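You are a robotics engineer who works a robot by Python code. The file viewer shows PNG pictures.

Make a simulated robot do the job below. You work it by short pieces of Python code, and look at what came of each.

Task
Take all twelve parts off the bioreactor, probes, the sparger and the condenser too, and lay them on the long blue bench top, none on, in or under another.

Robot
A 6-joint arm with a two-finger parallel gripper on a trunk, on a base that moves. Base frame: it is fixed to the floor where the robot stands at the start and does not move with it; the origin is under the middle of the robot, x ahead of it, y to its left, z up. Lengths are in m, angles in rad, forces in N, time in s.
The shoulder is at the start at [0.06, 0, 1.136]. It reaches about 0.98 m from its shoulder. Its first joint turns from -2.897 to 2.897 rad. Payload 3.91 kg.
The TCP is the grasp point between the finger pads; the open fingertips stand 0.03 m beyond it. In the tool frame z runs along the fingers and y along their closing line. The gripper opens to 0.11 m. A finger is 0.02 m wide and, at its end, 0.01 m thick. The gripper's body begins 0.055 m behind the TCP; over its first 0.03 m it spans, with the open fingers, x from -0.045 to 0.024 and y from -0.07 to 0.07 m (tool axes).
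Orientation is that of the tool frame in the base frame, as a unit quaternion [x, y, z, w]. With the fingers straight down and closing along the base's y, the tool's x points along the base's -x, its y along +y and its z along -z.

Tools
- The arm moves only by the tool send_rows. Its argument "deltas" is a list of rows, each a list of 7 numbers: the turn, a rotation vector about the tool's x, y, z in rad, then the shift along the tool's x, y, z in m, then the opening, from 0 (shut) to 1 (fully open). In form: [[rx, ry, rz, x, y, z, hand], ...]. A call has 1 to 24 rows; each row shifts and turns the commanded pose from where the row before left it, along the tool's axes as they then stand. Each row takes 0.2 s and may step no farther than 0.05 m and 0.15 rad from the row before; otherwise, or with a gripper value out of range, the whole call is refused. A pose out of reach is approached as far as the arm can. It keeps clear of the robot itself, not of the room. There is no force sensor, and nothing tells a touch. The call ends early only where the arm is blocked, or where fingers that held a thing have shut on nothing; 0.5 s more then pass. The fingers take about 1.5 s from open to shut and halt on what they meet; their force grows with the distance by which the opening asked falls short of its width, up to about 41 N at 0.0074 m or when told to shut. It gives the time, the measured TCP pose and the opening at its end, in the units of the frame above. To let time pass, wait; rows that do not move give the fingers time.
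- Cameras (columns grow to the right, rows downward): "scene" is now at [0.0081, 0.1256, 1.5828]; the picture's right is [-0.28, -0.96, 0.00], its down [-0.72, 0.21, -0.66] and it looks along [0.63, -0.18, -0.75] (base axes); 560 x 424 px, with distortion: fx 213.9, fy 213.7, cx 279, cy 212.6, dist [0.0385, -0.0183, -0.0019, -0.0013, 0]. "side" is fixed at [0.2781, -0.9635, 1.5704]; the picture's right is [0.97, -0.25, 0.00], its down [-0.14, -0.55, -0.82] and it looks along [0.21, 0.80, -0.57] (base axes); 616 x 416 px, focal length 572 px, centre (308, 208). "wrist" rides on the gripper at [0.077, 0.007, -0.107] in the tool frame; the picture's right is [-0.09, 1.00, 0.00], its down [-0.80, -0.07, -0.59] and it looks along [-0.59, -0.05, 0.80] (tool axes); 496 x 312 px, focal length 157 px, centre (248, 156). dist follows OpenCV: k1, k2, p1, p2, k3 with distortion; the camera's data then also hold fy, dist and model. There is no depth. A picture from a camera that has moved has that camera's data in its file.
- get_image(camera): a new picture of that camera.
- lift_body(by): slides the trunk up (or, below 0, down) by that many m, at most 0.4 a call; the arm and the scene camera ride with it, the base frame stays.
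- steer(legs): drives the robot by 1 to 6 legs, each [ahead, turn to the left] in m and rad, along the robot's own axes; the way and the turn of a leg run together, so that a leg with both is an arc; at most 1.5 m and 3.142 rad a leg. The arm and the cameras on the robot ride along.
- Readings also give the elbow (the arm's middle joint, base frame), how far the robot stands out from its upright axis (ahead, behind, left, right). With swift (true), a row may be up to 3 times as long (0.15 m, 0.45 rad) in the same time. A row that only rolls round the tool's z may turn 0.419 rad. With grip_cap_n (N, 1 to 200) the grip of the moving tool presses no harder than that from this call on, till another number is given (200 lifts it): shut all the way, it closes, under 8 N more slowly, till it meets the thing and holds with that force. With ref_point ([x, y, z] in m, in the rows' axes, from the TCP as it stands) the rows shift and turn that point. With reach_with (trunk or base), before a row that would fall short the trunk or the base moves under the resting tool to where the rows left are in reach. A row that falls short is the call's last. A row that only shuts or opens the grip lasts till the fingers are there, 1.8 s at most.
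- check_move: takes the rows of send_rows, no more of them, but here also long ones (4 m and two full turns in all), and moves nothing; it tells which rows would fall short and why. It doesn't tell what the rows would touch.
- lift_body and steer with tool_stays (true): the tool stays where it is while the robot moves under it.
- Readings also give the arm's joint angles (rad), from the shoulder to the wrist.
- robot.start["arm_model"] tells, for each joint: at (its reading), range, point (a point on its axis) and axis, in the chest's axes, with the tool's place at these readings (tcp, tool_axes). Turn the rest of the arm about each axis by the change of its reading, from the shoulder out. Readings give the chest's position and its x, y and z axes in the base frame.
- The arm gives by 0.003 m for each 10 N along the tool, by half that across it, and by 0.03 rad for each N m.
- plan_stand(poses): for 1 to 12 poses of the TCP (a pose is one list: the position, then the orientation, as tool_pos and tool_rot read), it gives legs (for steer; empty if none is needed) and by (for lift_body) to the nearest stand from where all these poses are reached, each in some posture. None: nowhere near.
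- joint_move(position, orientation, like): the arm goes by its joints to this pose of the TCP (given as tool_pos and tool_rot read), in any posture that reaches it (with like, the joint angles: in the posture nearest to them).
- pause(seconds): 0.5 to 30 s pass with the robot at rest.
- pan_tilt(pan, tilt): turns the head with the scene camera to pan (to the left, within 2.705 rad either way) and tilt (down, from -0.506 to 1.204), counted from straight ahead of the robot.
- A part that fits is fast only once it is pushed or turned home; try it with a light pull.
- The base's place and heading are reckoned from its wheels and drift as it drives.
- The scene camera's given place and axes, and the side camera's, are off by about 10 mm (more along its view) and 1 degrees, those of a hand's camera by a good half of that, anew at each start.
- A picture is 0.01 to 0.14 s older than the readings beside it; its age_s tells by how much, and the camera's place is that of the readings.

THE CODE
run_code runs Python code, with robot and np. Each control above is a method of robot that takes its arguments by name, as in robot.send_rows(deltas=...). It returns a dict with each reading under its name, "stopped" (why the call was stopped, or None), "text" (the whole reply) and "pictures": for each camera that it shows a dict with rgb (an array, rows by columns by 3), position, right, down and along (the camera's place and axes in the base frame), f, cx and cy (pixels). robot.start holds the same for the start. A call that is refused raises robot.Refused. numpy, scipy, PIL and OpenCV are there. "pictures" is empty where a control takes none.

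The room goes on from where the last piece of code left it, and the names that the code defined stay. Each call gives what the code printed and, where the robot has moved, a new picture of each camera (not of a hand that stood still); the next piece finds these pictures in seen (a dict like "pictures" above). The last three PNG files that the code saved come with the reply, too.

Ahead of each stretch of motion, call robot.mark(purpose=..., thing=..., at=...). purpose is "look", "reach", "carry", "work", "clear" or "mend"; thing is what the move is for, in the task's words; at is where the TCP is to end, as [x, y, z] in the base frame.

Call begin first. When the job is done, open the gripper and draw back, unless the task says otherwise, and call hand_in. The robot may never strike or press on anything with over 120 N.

Request:
begin()

```text
The code runs in /workdir/runs/start0.
time: 0.0
tool_pos: [0.1432, -0.3699, 1.2156]
tool_rot: [0.0, 1.0, 0.0, 0.001]
grip_width: 0.1101
joint angles: [1.349, -0.031, 0.0, 2.021, 0.0, 1.152, -1.349]
elbow: [0.0682, -0.0267, 1.5366]
trunk travel left (down, up): [-0.561, 0.049]
robot x, y, heading: [-0.0003, 0.0023, 0.001]
stands out: [0.26, 0.26, 0.263, 0.439]
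chest position: [-0.0006, -0.0002, 1.1348]
chest axes: [[1.0, 0.0001, 0.0], [-0.0001, 1.0, 0.0], [0.0, 0.0, 1.0]]
head pan, tilt: [-0.281, 0.85]
at 0 s; pictures: scene, wrist, side
```

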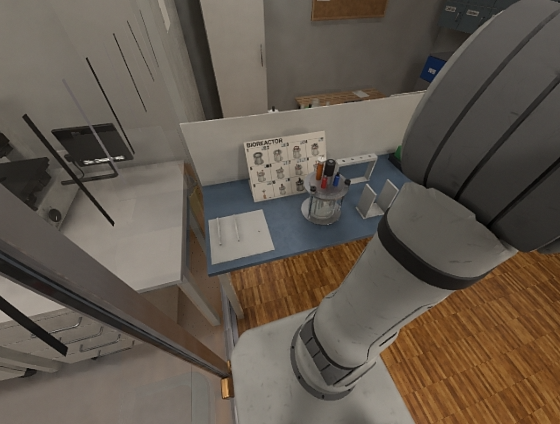

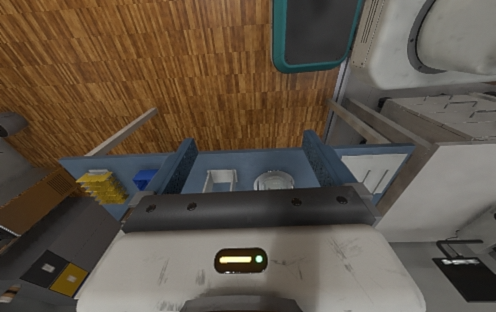

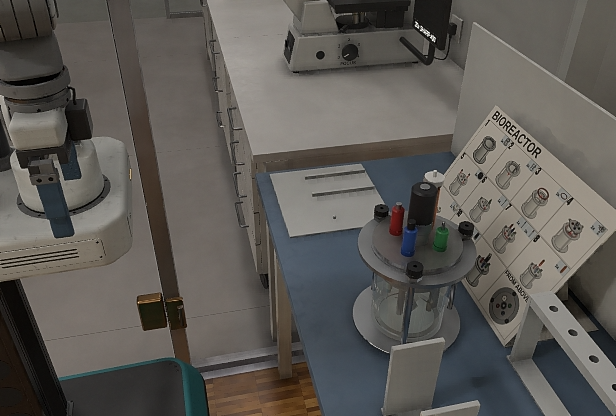

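```python
from PIL import Image
import cv2
print(robot.start.keys())
print(robot.start['text'])
print(robot.start['arm_model'])
for k,v in robot.start['pictures'].items():
    print(k,{a:b for a,b in v.items() if a!='rgb'})
def crop(p,box,s,name):
    im=Image.fromarray(np.asarray(p['rgb'] if isinstance(p,dict) else p).astype(np.uint8)).crop(box)
    im=im.resize((int(im.width*s),int(im.height*s)),Image.LANCZOS); im.save(name)
P=robot.start['pictures']
crop(P['side'],(330,90,616,416),4,'a.png')
crop(P['scene'],(190,110,430,290),5,'b.png')
print([m for m in dir(robot) if not m.startswith('_')])
```

```text
dict_keys(['stopped', 'text', 'time', 'tool_pos', 'tool_rot', 'grip_width', 'joint angles', 'elbow', 'trunk travel left (down, up)', 'robot x, y, heading', 'stands out', 'chest position', 'chest axes', 'head pan, tilt', 'pictures', 'arm_model'])
time: 0.0
tool_pos: [0.1432, -0.3699, 1.2156]
tool_rot: [0.0, 1.0, 0.0, 0.001]
grip_width: 0.1101
joint angles: [1.349, -0.031, 0.0, 2.021, 0.0, 1.152, -1.349]
elbow: [0.0682, -0.0267, 1.5366]
trunk travel left (down, up): [-0.561, 0.049]
robot x, y, heading: [-0.0003, 0.0023, 0.001]
stands out: [0.26, 0.26, 0.263, 0.439]
chest position: [-0.0006, -0.0002, 1.1348]
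chest axes: [[1.0, 0.0001, 0.0], [-0.0001, 1.0, 0.0], [0.0, 0.0, 1.0]]
head pan, tilt: [-0.281, 0.85]
{'at': [1.34914, -0.03107, 0.0, 2.02144, 0.0, 1.15122, -1.34914], 'range': [[-2.86234, 2.86234], [-1.46608, 2.05949], [0.0, 0.0], [0.03491, 2.56563], [-2.86234, 2.86234], [-2.00713, 2.00713], [-3.00197, 3.00197]], 'point': [[0.06, 0.0, -0.1598], [0.06, 0.0, 0.0002], [0.0592, 0.0036, 0.1201], [0.0656, -0.0248, 0.4011], [0.0928, -0.1453, 0.3874], [0.1433, -0.3694, 0.2849], [0.1433, -0.3694, 0.2149]], 'axis': [[0.0, 0.0, -1.0], [0.9756, 0.2198, 0.0], [0.0, 0.0, 0.0], [0.9756, 0.2198, 0.0], [0.2007, -0.8909, -0.4074], [0.9755, 0.2198, -0.0001], [-0.0001, 0.0, -1.0]], 'slides': [False, False, False, False, False, False, False], 'tcp': [0.1433, -0.3694, 0.0799], 'tool_axes': [[-1.0, 0.0, 0.0001], [0.0, 1.0, 0.0], [-0.0001, 0.0, -1.0]]}
scene {'position': array([0.0081, 0.1256, 1.5828]), 'right': array([-0.2766, -0.961 ,  0.    ]), 'down': array([-0.7224,  0.2079, -0.6594]), 'along': array([ 0.6337, -0.1824, -0.7518]), 'f': 213.9, 'cx': 279.0, 'cy': 212.6, 'fy': 213.7, 'dist': array([ 0.0385, -0.0183, -0.0019, -0.0013,  0.    ]), 'model': 'radial', 'age_s': 0.024}
wrist {'position': array([ 0.0644, -0.3618,  1.3224]), 'right': array([8.790e-02, 9.961e-01, 2.000e-04]), 'down': array([ 0.8005, -0.0707,  0.5952]), 'along': array([ 0.5929, -0.0521, -0.8036]), 'f': 157.1, 'cx': 248.0, 'cy': 156.0, 'age_s': 0.023}
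side {'position': array([ 0.2781, -0.9635,  1.5704]), 'right': array([ 0.9679, -0.2514,  0.    ]), 'down': array([-0.143 , -0.5504, -0.8226]), 'along': array([ 0.2068,  0.7962, -0.5686]), 'f': 571.5, 'cx': 308.0, 'cy': 208.0, 'age_s': 0.04}
['Refused', 'start']
at 0 s; pictures: a.png, b.png
```

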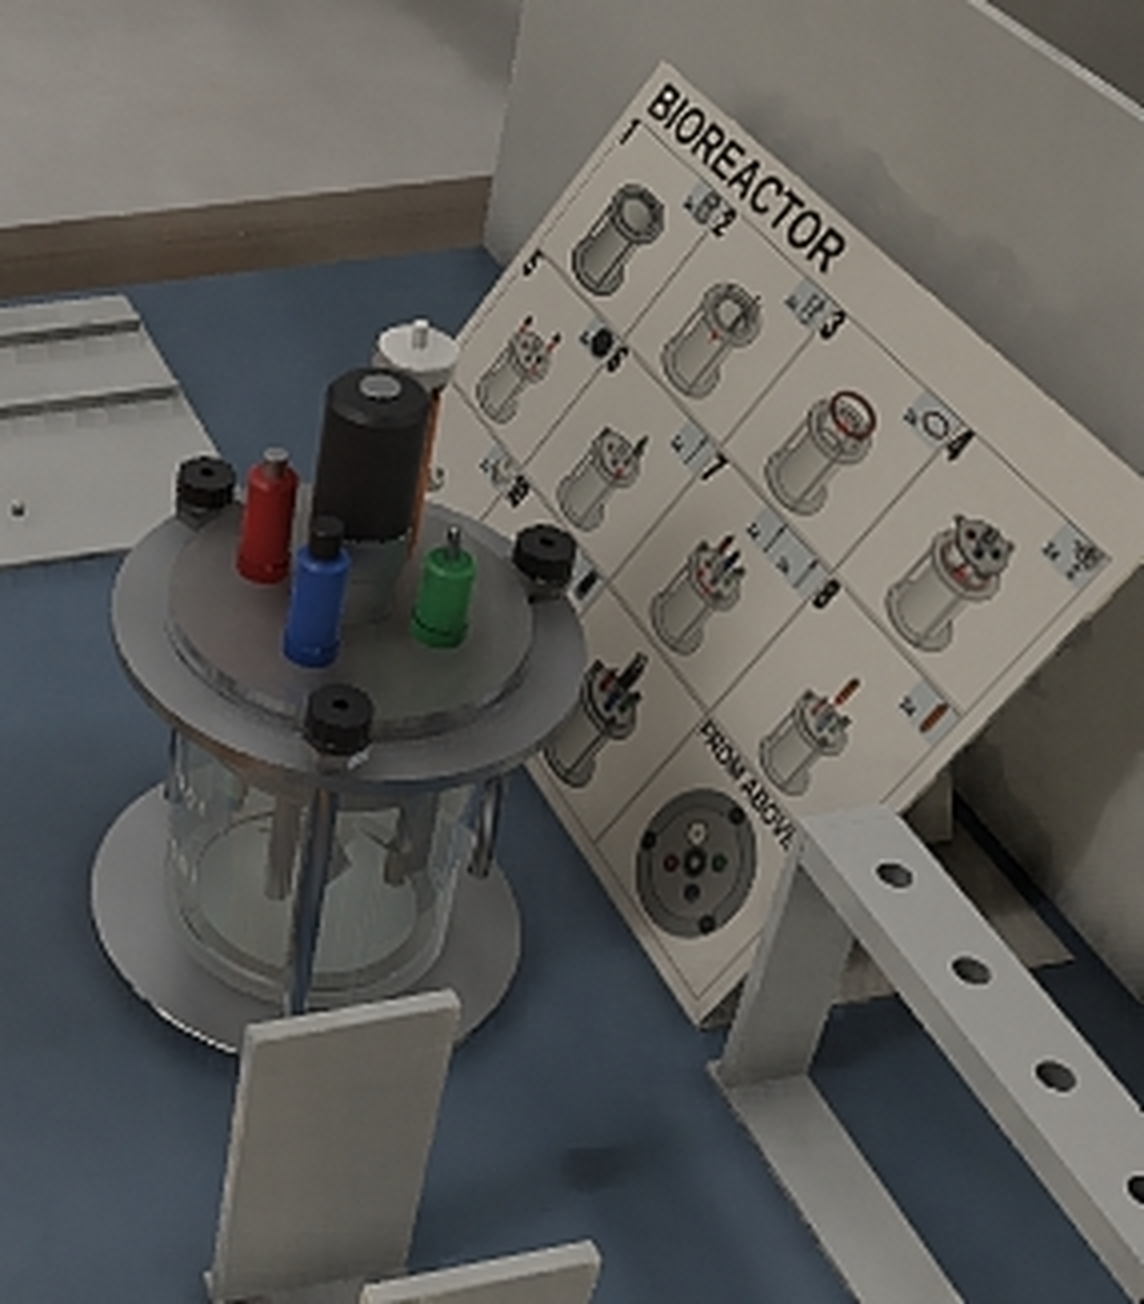

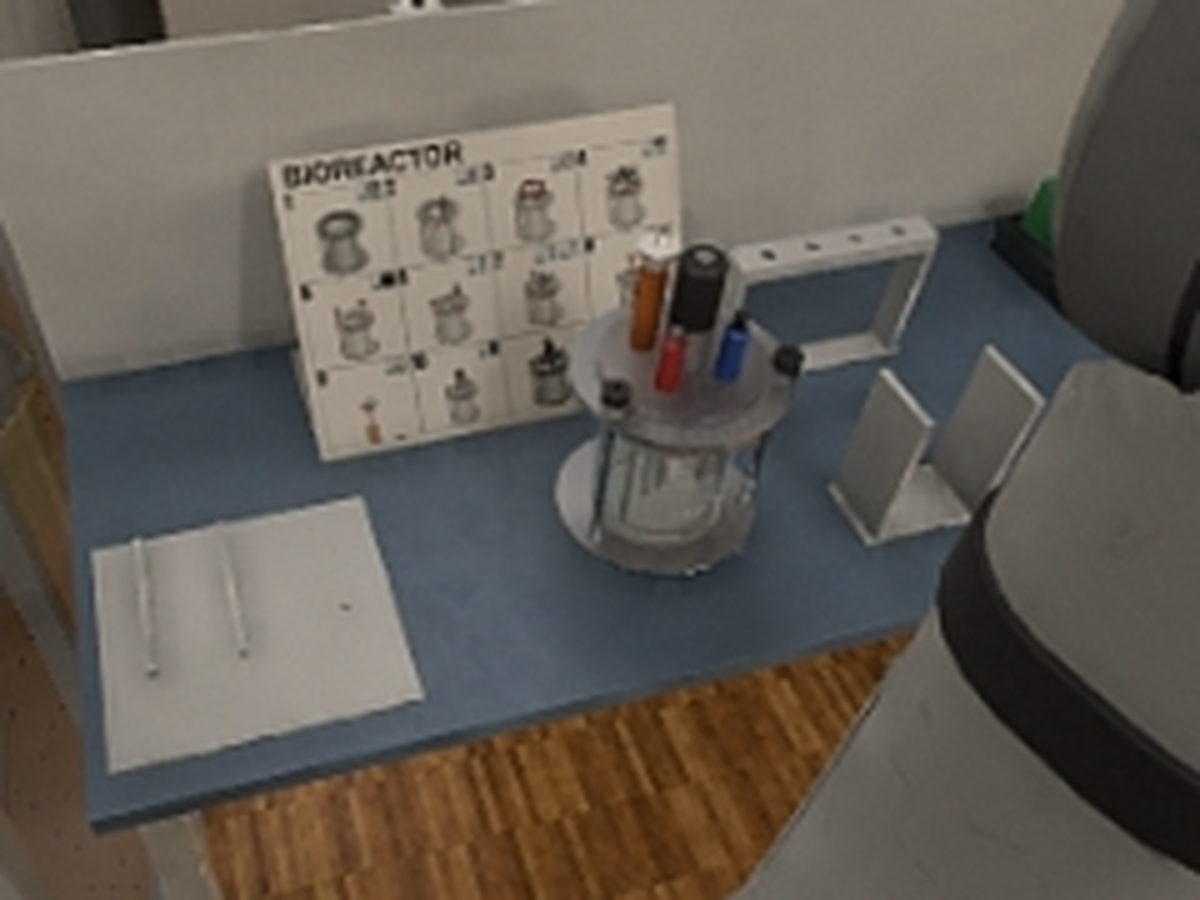

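```python
from scipy.spatial.transform import Rotation as Rot
def ray(p,u,v):
    if 'dist' in p:
        K=np.array([[p['f'],0,p['cx']],[0,p['fy'],p['cy']],[0,0,1]])
        x,y=cv2.undistortPoints(np.array([[[u,v]]],float),K,np.array(p['dist']))[0,0]
    else:
        x,y=(u-p['cx'])/p['f'],(v-p['cy'])/p['f']
    d=x*p['right']+y*p['down']+p['along']; return np.array(p['position']),d/np.linalg.norm(d)
def proj(p,X):
    X=np.atleast_2d(X)-p['position']; c=np.stack([X@p['right'],X@p['down'],X@p['along']],1)
    if 'dist' in p:
        K=np.array([[p['f'],0,p['cx']],[0,p['fy'],p['cy']],[0,0,1]])
        return cv2.projectPoints(c,np.zeros(3),np.zeros(3),K,np.array(p['dist']))[0][:,0]
    return np.stack([p['cx']+p['f']*c[:,0]/c[:,2],p['cy']+p['f']*c[:,1]/c[:,2]],1)
def onz(p,u,v,z):
    o,d=ray(p,u,v); return o+d*(z-o[2])/d[2]
def tri(obs):
    A=np.zeros((3,3));b=np.zeros(3);R=[]
    for p,u,v in obs:
        o,d=ray(p,u,v);M=np.eye(3)-np.outer(d,d);A+=M;b+=M@o;R.append((o,M))
    X=np.linalg.solve(A,b);return X,[round(float(np.linalg.norm(M@(X-o))),4) for o,M in R]
np.set_printoptions(precision=4,suppress=True)
sd=lambda x,y:(P['side'],330+x/4-.5,90+y/4-.5)
sc=lambda x,y:(P['scene'],190+x/5-.5,110+y/5-.5)
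for n,a,b in [('motor',(378,385),(705,257)),('nutL',(205,472),(615,388)),('nutR',(339,705),(789,355)),('filter',(420,345),(655,241)),('blue',(328,525),(741,314)),('red',(275,455),(677,331)),('cardTL',(663,60),(268,160)),('dot',(18,510),(345,606)),('hole1',(895,875),(768,254)),('hole2',(971,969),(812,246)),('hole3',(1056,1076),(855,238)),('plateF',(247,1030),(930,425)),('plateB',(455,995),(886,369)),('matBR',(127,296),(92,551))]:
    print(n,tri([sd(*a),sc(*b)]))
# rectify card
src=np.float32([[330+663/4,90+60/4],[330+1215/4,90+530/4],[330+700/4,90+1025/4],[330+350/4,90+490/4]])
crop(P['side'],(430,100,616,260),7,'a.png')
crop(P['side'],(430,200,616,350),7,'b.png')
crop(P['side'],(340,160,490,360),7,'c.png')
```

```text
motor (array([ 0.6451, -0.2692,  1.0799]), [0.0055, 0.0055])
nutL (array([ 0.6091, -0.1892,  0.9915]), [0.005, 0.005])
nutR (array([ 0.6066, -0.3473,  0.989 ]), [0.0032, 0.0032])
filter (array([ 0.6775, -0.2409,  1.0778]), [0.0043, 0.0043])
blue (array([ 0.6174, -0.2968,  1.0369]), [0.0044, 0.0044])
red (array([ 0.6174, -0.241 ,  1.033 ]), [0.0051, 0.0051])
cardTL (array([0.948 , 0.0339, 1.0473]), [0.0096, 0.0096])
dot (array([0.5985, 0.0561, 0.8005]), [0.0083, 0.0083])
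hole1 (array([ 0.8036, -0.4413,  0.9389]), [0.0027, 0.0027])
hole2 (array([ 0.8028, -0.4905,  0.9386]), [0.0021, 0.0021])
hole3 (array([ 0.803 , -0.5403,  0.9371]), [0.0011, 0.0011])
plateF (array([ 0.5325, -0.4537,  0.9434]), [0.0009, 0.0009])
plateB (array([ 0.61  , -0.4577,  0.9427]), [0.0026, 0.0026])
matBR (array([0.7374, 0.2737, 0.7958]), [0.0121, 0.0121])
at 0 s; pictures: a.png, b.png, c.png
```

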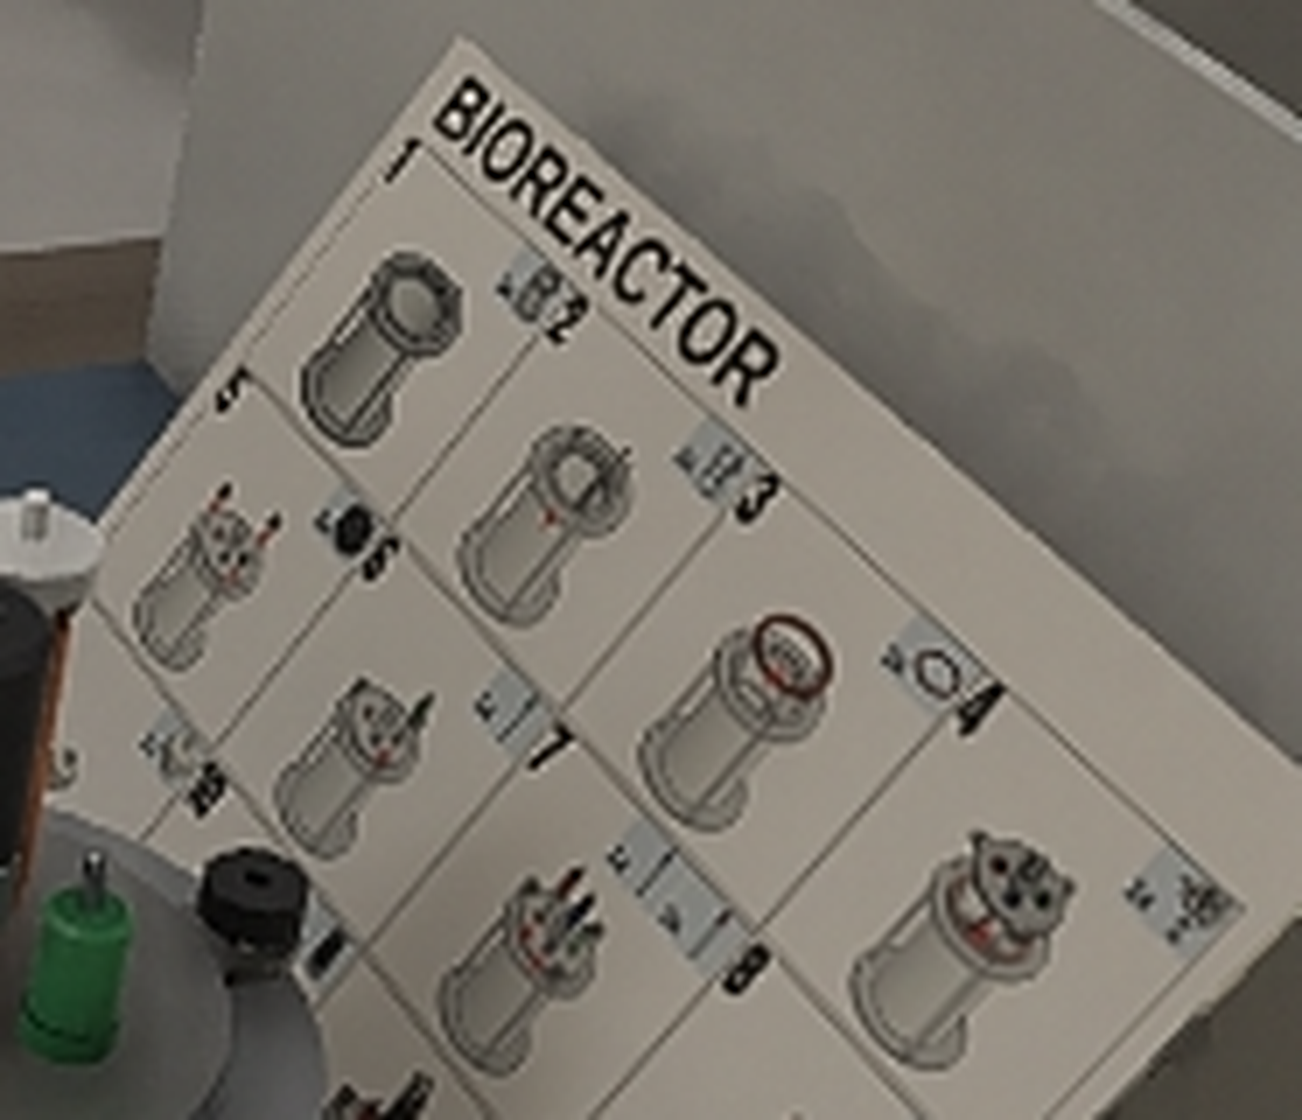

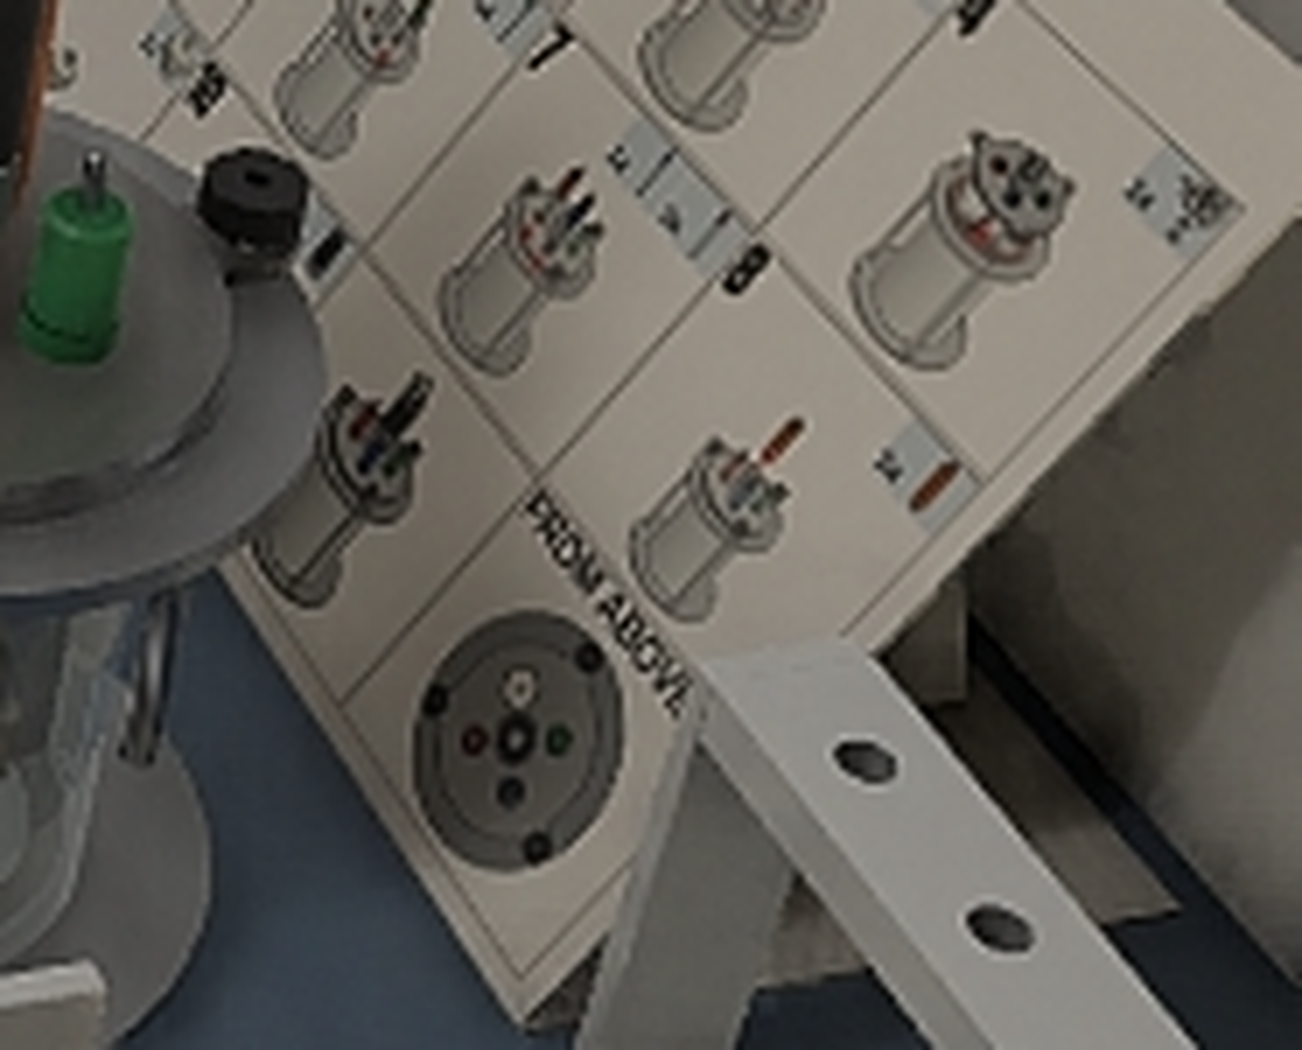

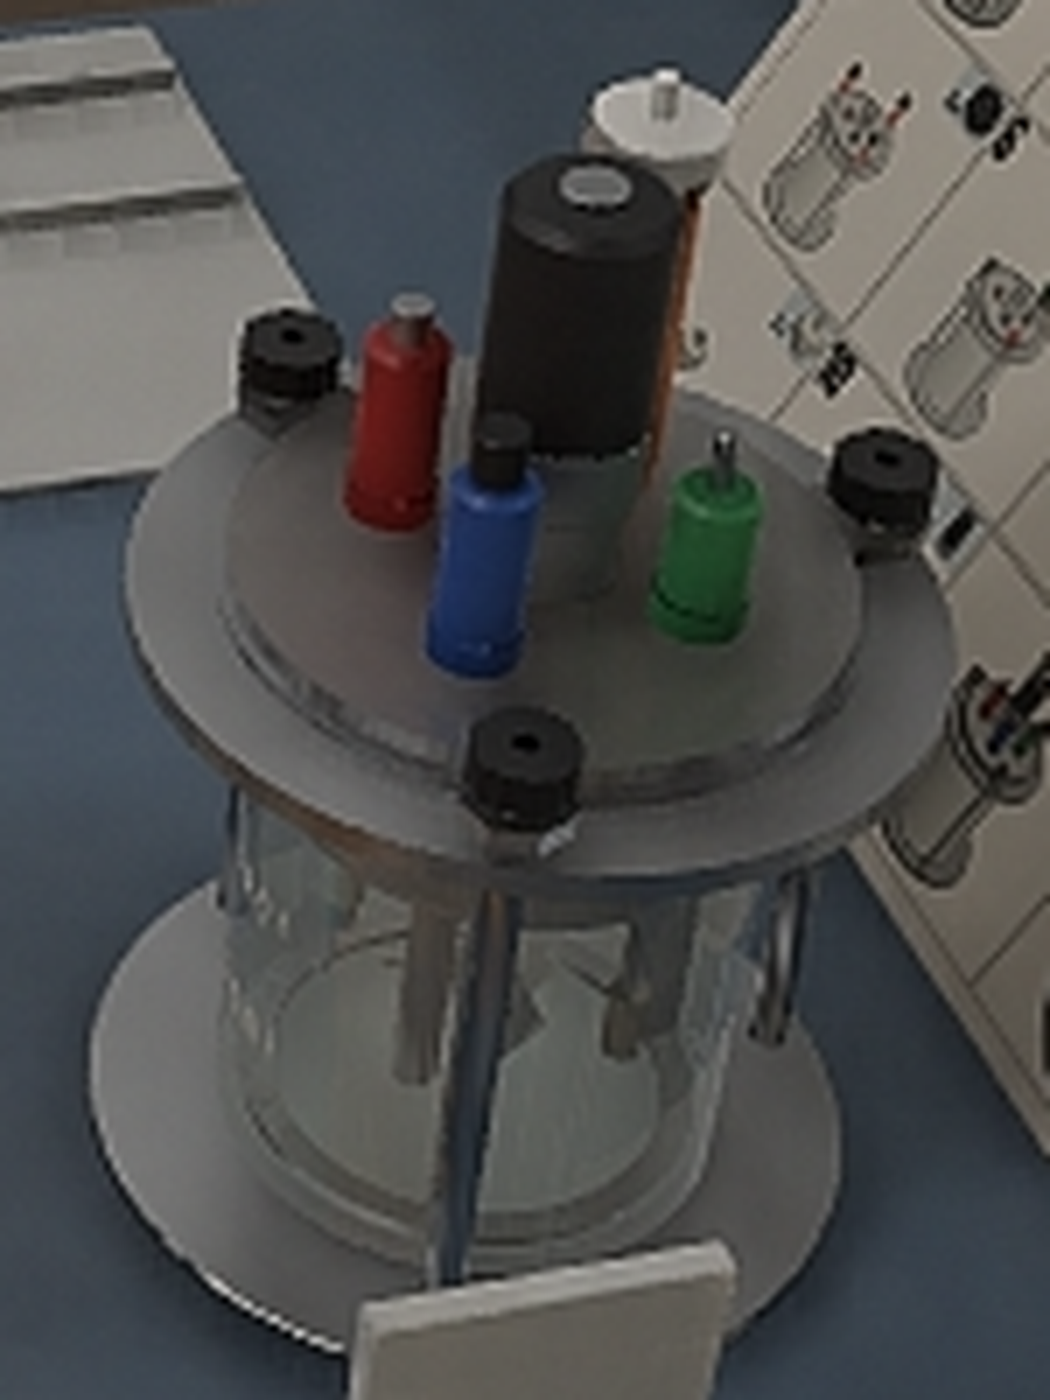

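```python
def ortho(p,z,xr,yr,res,name=None,grid=0.1):
    xs=np.arange(xr[1],xr[0],-res); ys=np.arange(yr[1],yr[0],-res)
    Y,X=np.meshgrid(ys,xs); W=np.stack([X.ravel(),Y.ravel(),np.full(X.size,z)],1)
    C=W-p['position']; c=np.stack([C@p['right'],C@p['down'],C@p['along']],1)
    x=c[:,0]/c[:,2];y=c[:,1]/c[:,2]
    if 'dist' in p:
        k1,k2,p1,p2,k3=p['dist'];r2=x*x+y*y;f=1+k1*r2+k2*r2*r2
        x,y=x*f+2*p1*x*y+p2*(r2+2*x*x),y*f+p1*(r2+2*y*y)+2*p2*x*y
        x[r2>3.2]=99
    u=p['cx']+p['f']*x;v=p['cy']+p.get('fy',p['f'])*y;u[c[:,2]<=0]=-99
    im=cv2.remap(np.asarray(p['rgb']).astype(np.uint8),u.reshape(X.shape).astype(np.float32),v.reshape(X.shape).astype(np.float32),cv2.INTER_CUBIC)
    if grid:
        ov=im.copy()
        for gx in np.arange(np.ceil(xr[0]/grid)*grid,xr[1],grid):
            r=int(round((xr[1]-gx)/res));cv2.line(ov,(0,r),(im.shape[1],r),(255,255,0),1);cv2.putText(im,'%.2f'%gx,(2,r-2),0,0.4,(255,255,0))
        for gy in np.arange(np.ceil(yr[0]/grid)*grid,yr[1],grid):
            cc=int(round((yr[1]-gy)/res));cv2.line(ov,(cc,0),(cc,im.shape[0]),(255,255,0),1);cv2.putText(im,'%.2f'%gy,(cc+2,12),0,0.4,(255,255,0))
        im=cv2.addWeighted(im,.7,ov,.3,0)
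    if name: Image.fromarray(im).save(name)
    return im
for k,n in (('scene','a.png'),('side','b.png'),('wrist','c.png')):
    ortho(P[k],0.80,(0.35,1.1),(-1.5,0.4),0.0014,n)
```

```text
at 0 s; pictures: a.png, b.png, c.png
```

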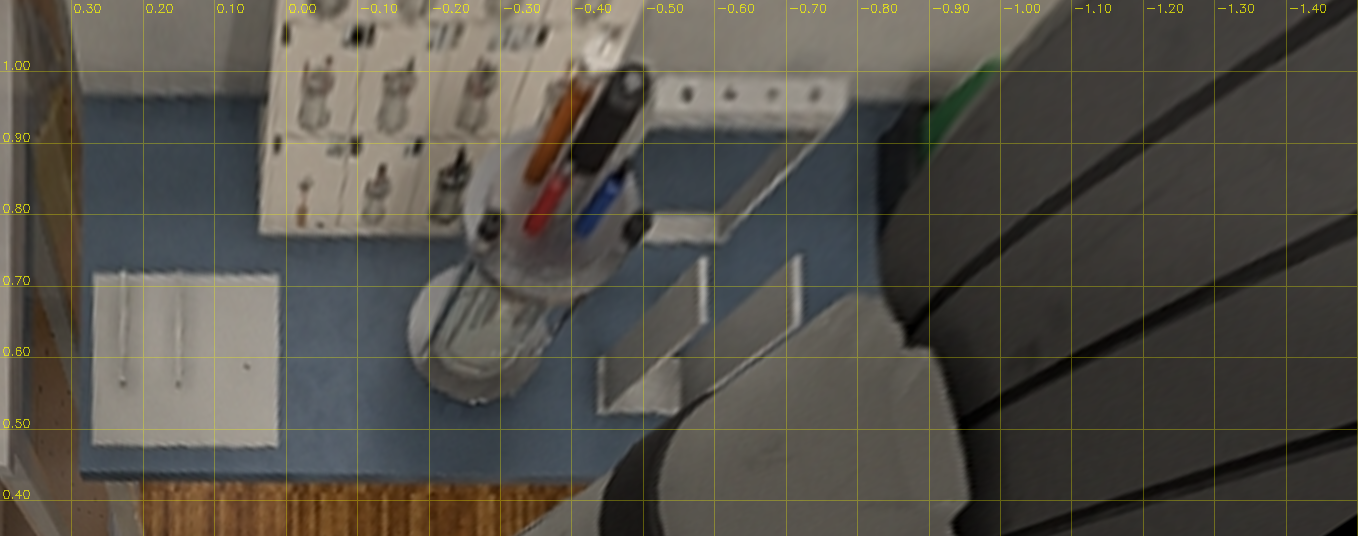

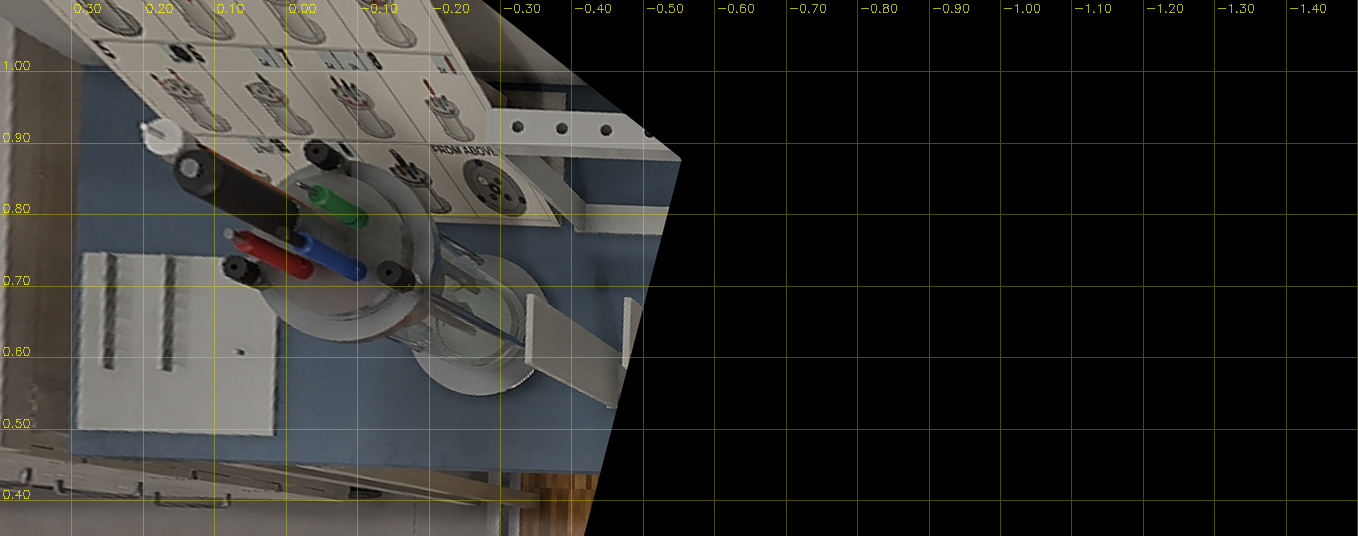

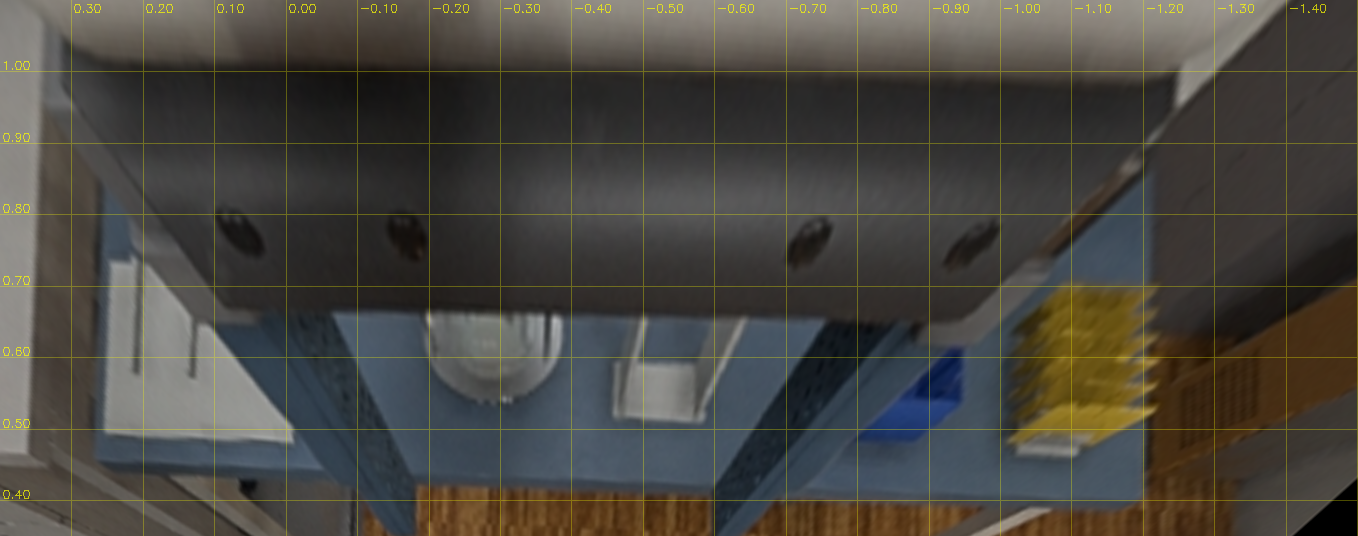

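```python
from scipy.optimize import least_squares
AM=robot.start['arm_model']; q0=np.array(AM['at']); AX=np.array(AM['axis']); PT=np.array(AM['point']); RG=np.array(AM['range'])
T0R=np.array(AM['tool_axes']).T; T0p=np.array(AM['tcp'])
JI=[0,1,3,4,5,6]
def fk(q,chest):
    R=np.eye(3);t=np.zeros(3);pts=[]
    for i in range(7):
        pts.append(R@PT[i]+t+chest)
        if i==2: continue
        Ri=Rot.from_rotvec(AX[i]/np.linalg.norm(AX[i])*(q[i]-q0[i])).as_matrix()
        t=t+R@(PT[i]-Ri@PT[i]);R=R@Ri
    return R@T0p+t+chest,R@T0R,np.array(pts)
def ik(p,R,qi,chest):
    def f(x):
        q=np.zeros(7);q[JI]=x;a,b,_=fk(q,chest)
        return np.r_[a-p,0.3*Rot.from_matrix(b@R.T).as_rotvec()]
    s=least_squares(f,np.clip(np.array(qi)[JI],RG[JI,0]+1e-3,RG[JI,1]-1e-3),bounds=(RG[JI,0],RG[JI,1]))
    q=np.zeros(7);q[JI]=s.x;return q,np.linalg.norm(s.fun)
def ori(az,tilt):
    # az (deg): way the hand camera faces with fingers down (0 = start pose); tilt>0: fingers swing toward az (camera goes under)
    return (Rot.from_euler('z',az,degrees=True)*Rot.from_euler('y',-tilt,degrees=True)).as_matrix()@np.diag([-1.,1,-1])
print(ori(0,45))
print('brass',tri([(P['scene'],226,387),(P['side'],160,310)]))
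print('leg',tri([(P['scene'],241,318),(P['side'],286,376)]))
print('rail',onz(P['scene'],234,340,0),onz(P['side'],250,375,0))
ch=np.array(robot.start['chest position'])
for dx in (0,0.13):
    c=ch+[dx,0,0]
    for n,p,R in [('motor v',(0.645,-0.27,1.075),ori(45,0)),('motor t',(0.635,-0.28,1.07),ori(45,45)),('probe up v',(0.675,-0.3,1.2),ori(0,0)),('probe up t',(0.675,-0.3,1.2),ori(0,45)),
                  ('D v',(0.8,0.16,0.83),ori(0,0)),('C v',(0.52,-0.66,0.83),ori(0,0)),('C t',(0.52,-0.7,0.825),ori(140,-45)),('C t',(0.52,-0.7,0.825),ori(-20,45))]:
        print(dx,n,*ik(np.array(p),R,q0,c))
r=robot.check_move(deltas=[[0,0,0.5,-0.2,0,0,1]]);print(r)
crop(P['wrist'],(0,0,496,312),3,'a.png');crop(P['side'],(0,0,200,300),4,'b.png')
```

```text
[[-0.7071  0.      0.7071]
 [ 0.      1.      0.    ]
 [-0.7071  0.     -0.7071]]
brass (array([0.1416, 0.3412, 0.3414]), [0.0181, 0.0181])
leg (array([0.5035, 0.2581, 0.0233]), [0.0184, 0.0184])
rail [0.3749 0.3197 0.    ] [0.4077 0.3194 0.    ]
0 motor v [ 0.4318  0.7316  0.      1.2903  0.0001  1.1197 -1.2173] 9.473638107477908e-13
0 motor t [ 0.6797  0.7198  0.      1.5074  0.9391  1.0581 -2.0125] 1.5553012663846318e-09
0 probe up v [ 0.4533  0.8001  0.      0.8224  0.0001  1.519  -0.4533] 1.4685885664459738e-10
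0 probe up t [ 0.5673  0.457   0.      1.5792  0.8066  0.5544 -1.1489] 1.169624745555278e-11
0 D v [-0.213   1.4584  0.      0.5067  0.0001  1.1765  0.2129] 5.4397537008105096e-08
0 C v [ 0.9614  1.6023  0.      0.1962  0.0001  1.2857 -0.9615] 0.030888231251830305
0 C t [ 1.048   1.3461  0.      0.9503 -1.9195 -0.2609 -1.4633] 5.354652027236605e-09
0 C t [ 1.1081  1.4383  0.      0.7406  1.0378  0.6006 -1.5407] 2.637188706565994e-09
0.13 motor v [ 0.5348  0.4649  0.      1.7612  0.0001  0.9155 -1.3202] 7.60615122673915e-15
0.13 motor t [ 0.8395  0.5299  0.      1.8656  0.9471  1.055  -2.2482] 4.2831554003995954e-13
0.13 probe up v [ 0.5532  0.4451  0.      1.4295  0.0001  1.2669 -0.5532] 1.0935619844952522e-10
0.13 probe up t [ 0.7219  0.2197  0.      1.9341  1.0031  0.5875 -1.4737] 6.217589517442173e-12
0.13 D v [-0.2565  1.0608  0.      1.3942  0.0001  0.6866  0.2565] 4.2547354927359754e-11
0.13 C v [ 1.1064  1.3478  0.      0.7445  0.0001  1.0493 -1.1064] 1.789327547834248e-13
0.13 C t [ 1.2235  1.2153  0.      1.2649 -1.4351 -0.3661 -2.105 ] 7.820550125551379e-09
0.13 C t [ 1.2804  1.2886  0.      1.0858  1.2525  0.6403 -1.941 ] 2.581364702920228e-12
{'stopped': None, 'text': 'every row is in reach', 'every row is in reach': '', 'pictures': {}}
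at 0 s; pictures: scene, wrist, side, a.png, b.png
```

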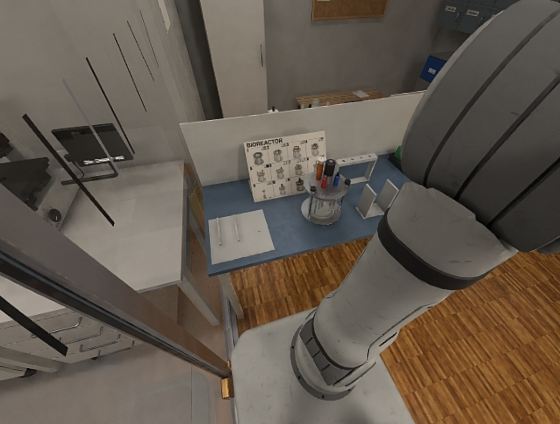

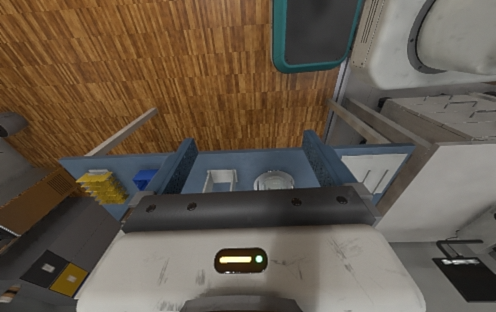

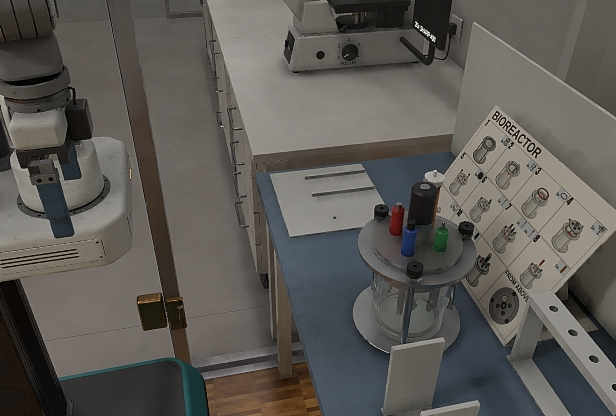

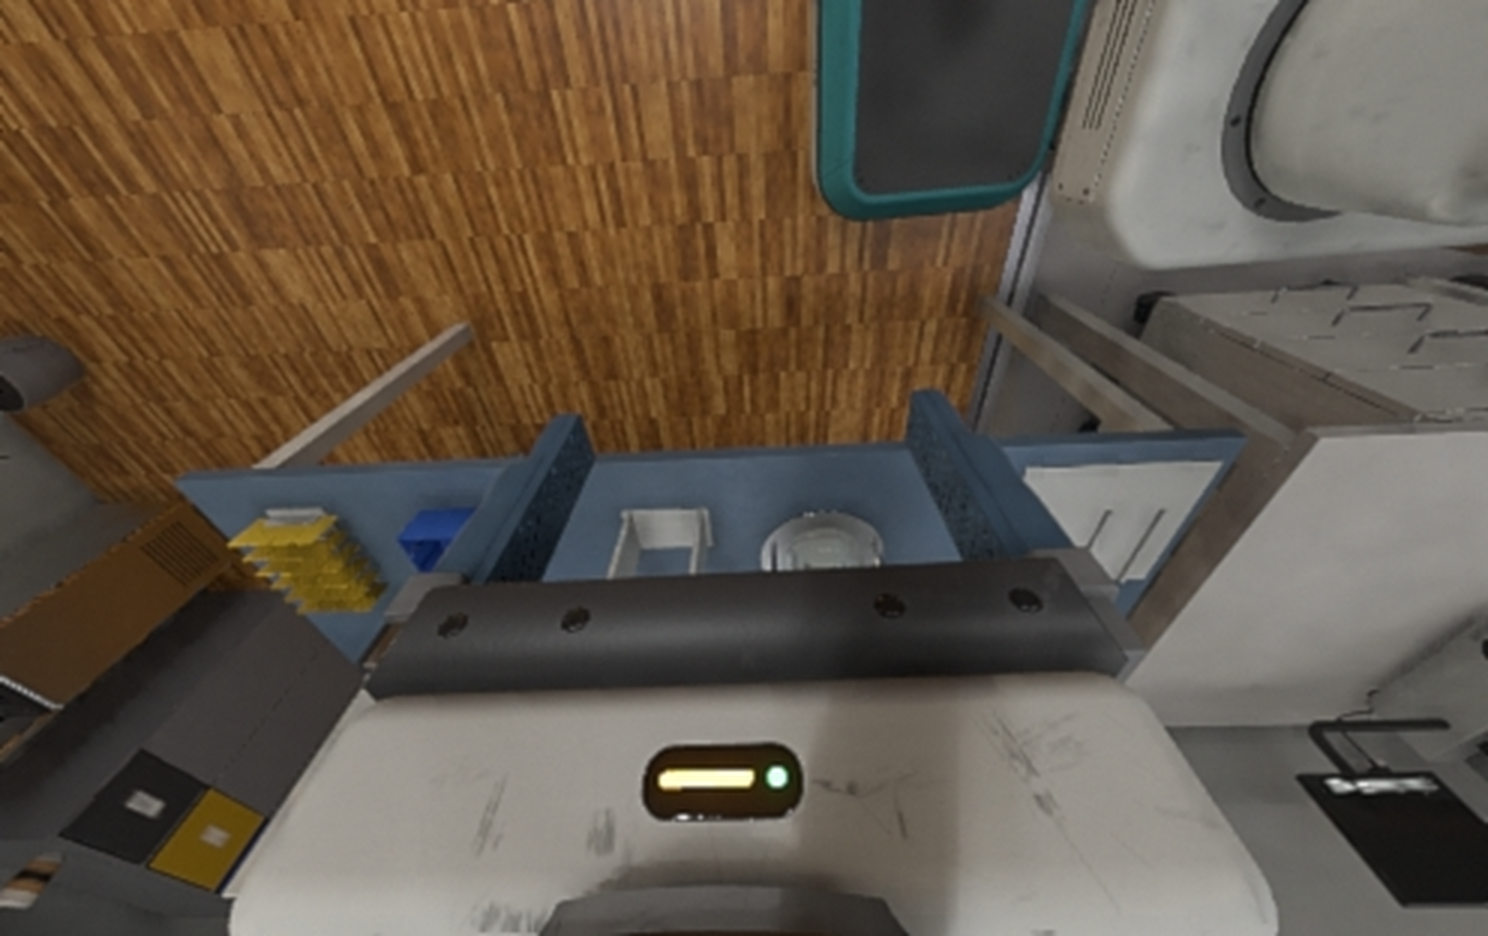

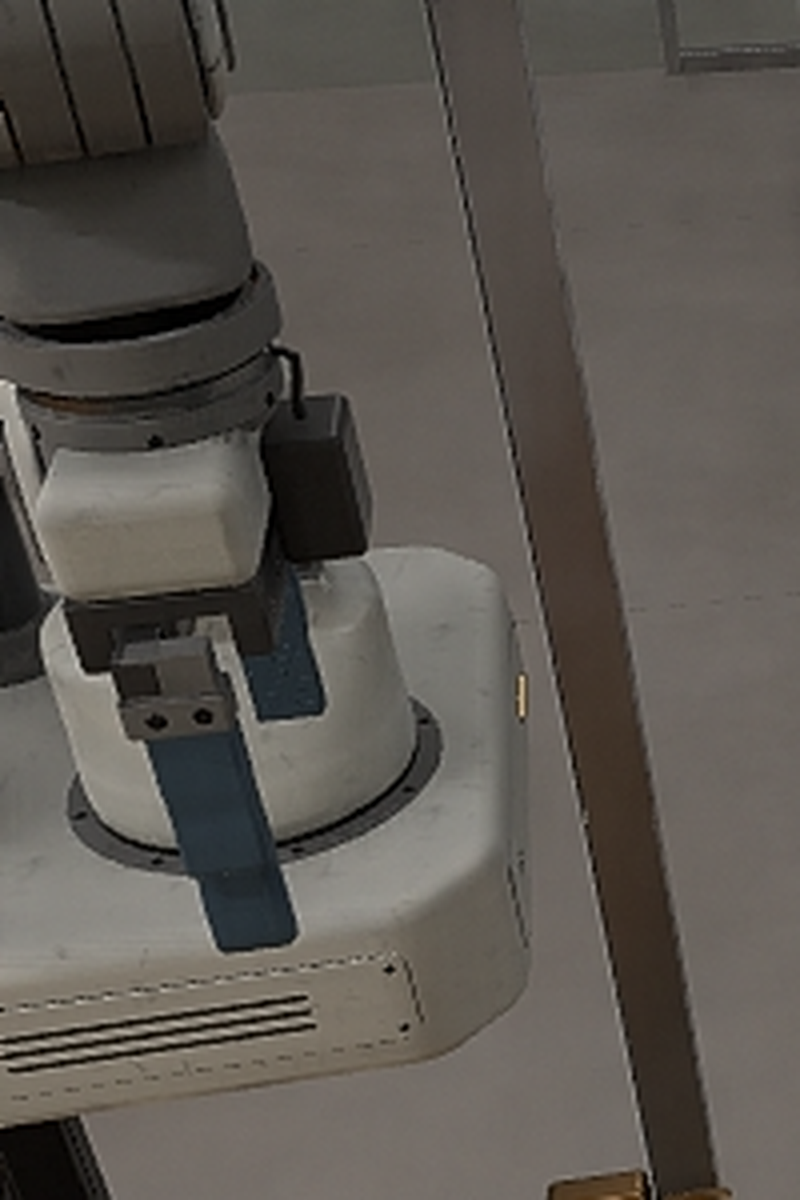

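```python
LOG=[]   # every picture with its readings
class S: pass
def upd(r):
    S.r=r; S.p=np.array(r['tool_pos']); S.R=Rot.from_quat(r['tool_rot']).as_matrix(); S.q=np.array(r['joint angles']); S.ch=np.array(r['chest position']); S.w=r['grip_width']
upd(robot.start); S.cp=S.p.copy(); S.cR=S.R.copy(); S.g=0.11
LOG.append(dict(P,p=S.p,R=S.R,w=S.w))
def snap():
    d={c:robot.get_image(camera=c)['pictures'][c] for c in ('scene','side','wrist')}
    d.update(p=S.p.copy(),R=S.R.copy(),w=S.w);LOG.append(d);print('snap',len(LOG)-1);return d
robot.mark(purpose='reach',thing='motor of the bioreactor',at=[0.263,-0.37,1.216])
r=robot.steer(legs=[[0.12,0]]);print(r['text']);upd(r);S.cp=S.p.copy(); S.cR=S.R.copy()
d=snap()
crop(d['scene'],(190,110,430,290),5,'a.png');crop(d['side'],(0,0,200,300),4,'b.png')
```

```text
time: 1.6
tool_pos: [0.2646, -0.3691, 1.2149]
tool_rot: [0.001, 1.0, 0.0, 0.001]
grip_width: 0.1101
joint angles: [1.349, -0.031, 0.0, 2.021, 0.0, 1.152, -1.349]
elbow: [0.1859, -0.0225, 1.5382]
trunk travel left (down, up): [-0.561, 0.049]
robot x, y, heading: [0.1242, 0.0002, -0.001]
stands out: [0.26, 0.26, 0.263, 0.439]
chest position: [0.1228, -0.0003, 1.1352]
chest axes: [[1.0, -0.0011, -0.0007], [0.0011, 1.0, 0.0], [0.0007, 0.0, 1.0]]
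head pan, tilt: [-0.281, 0.85]
snap 1
at 2 s; pictures: scene, wrist, side, a.png, b.png
```

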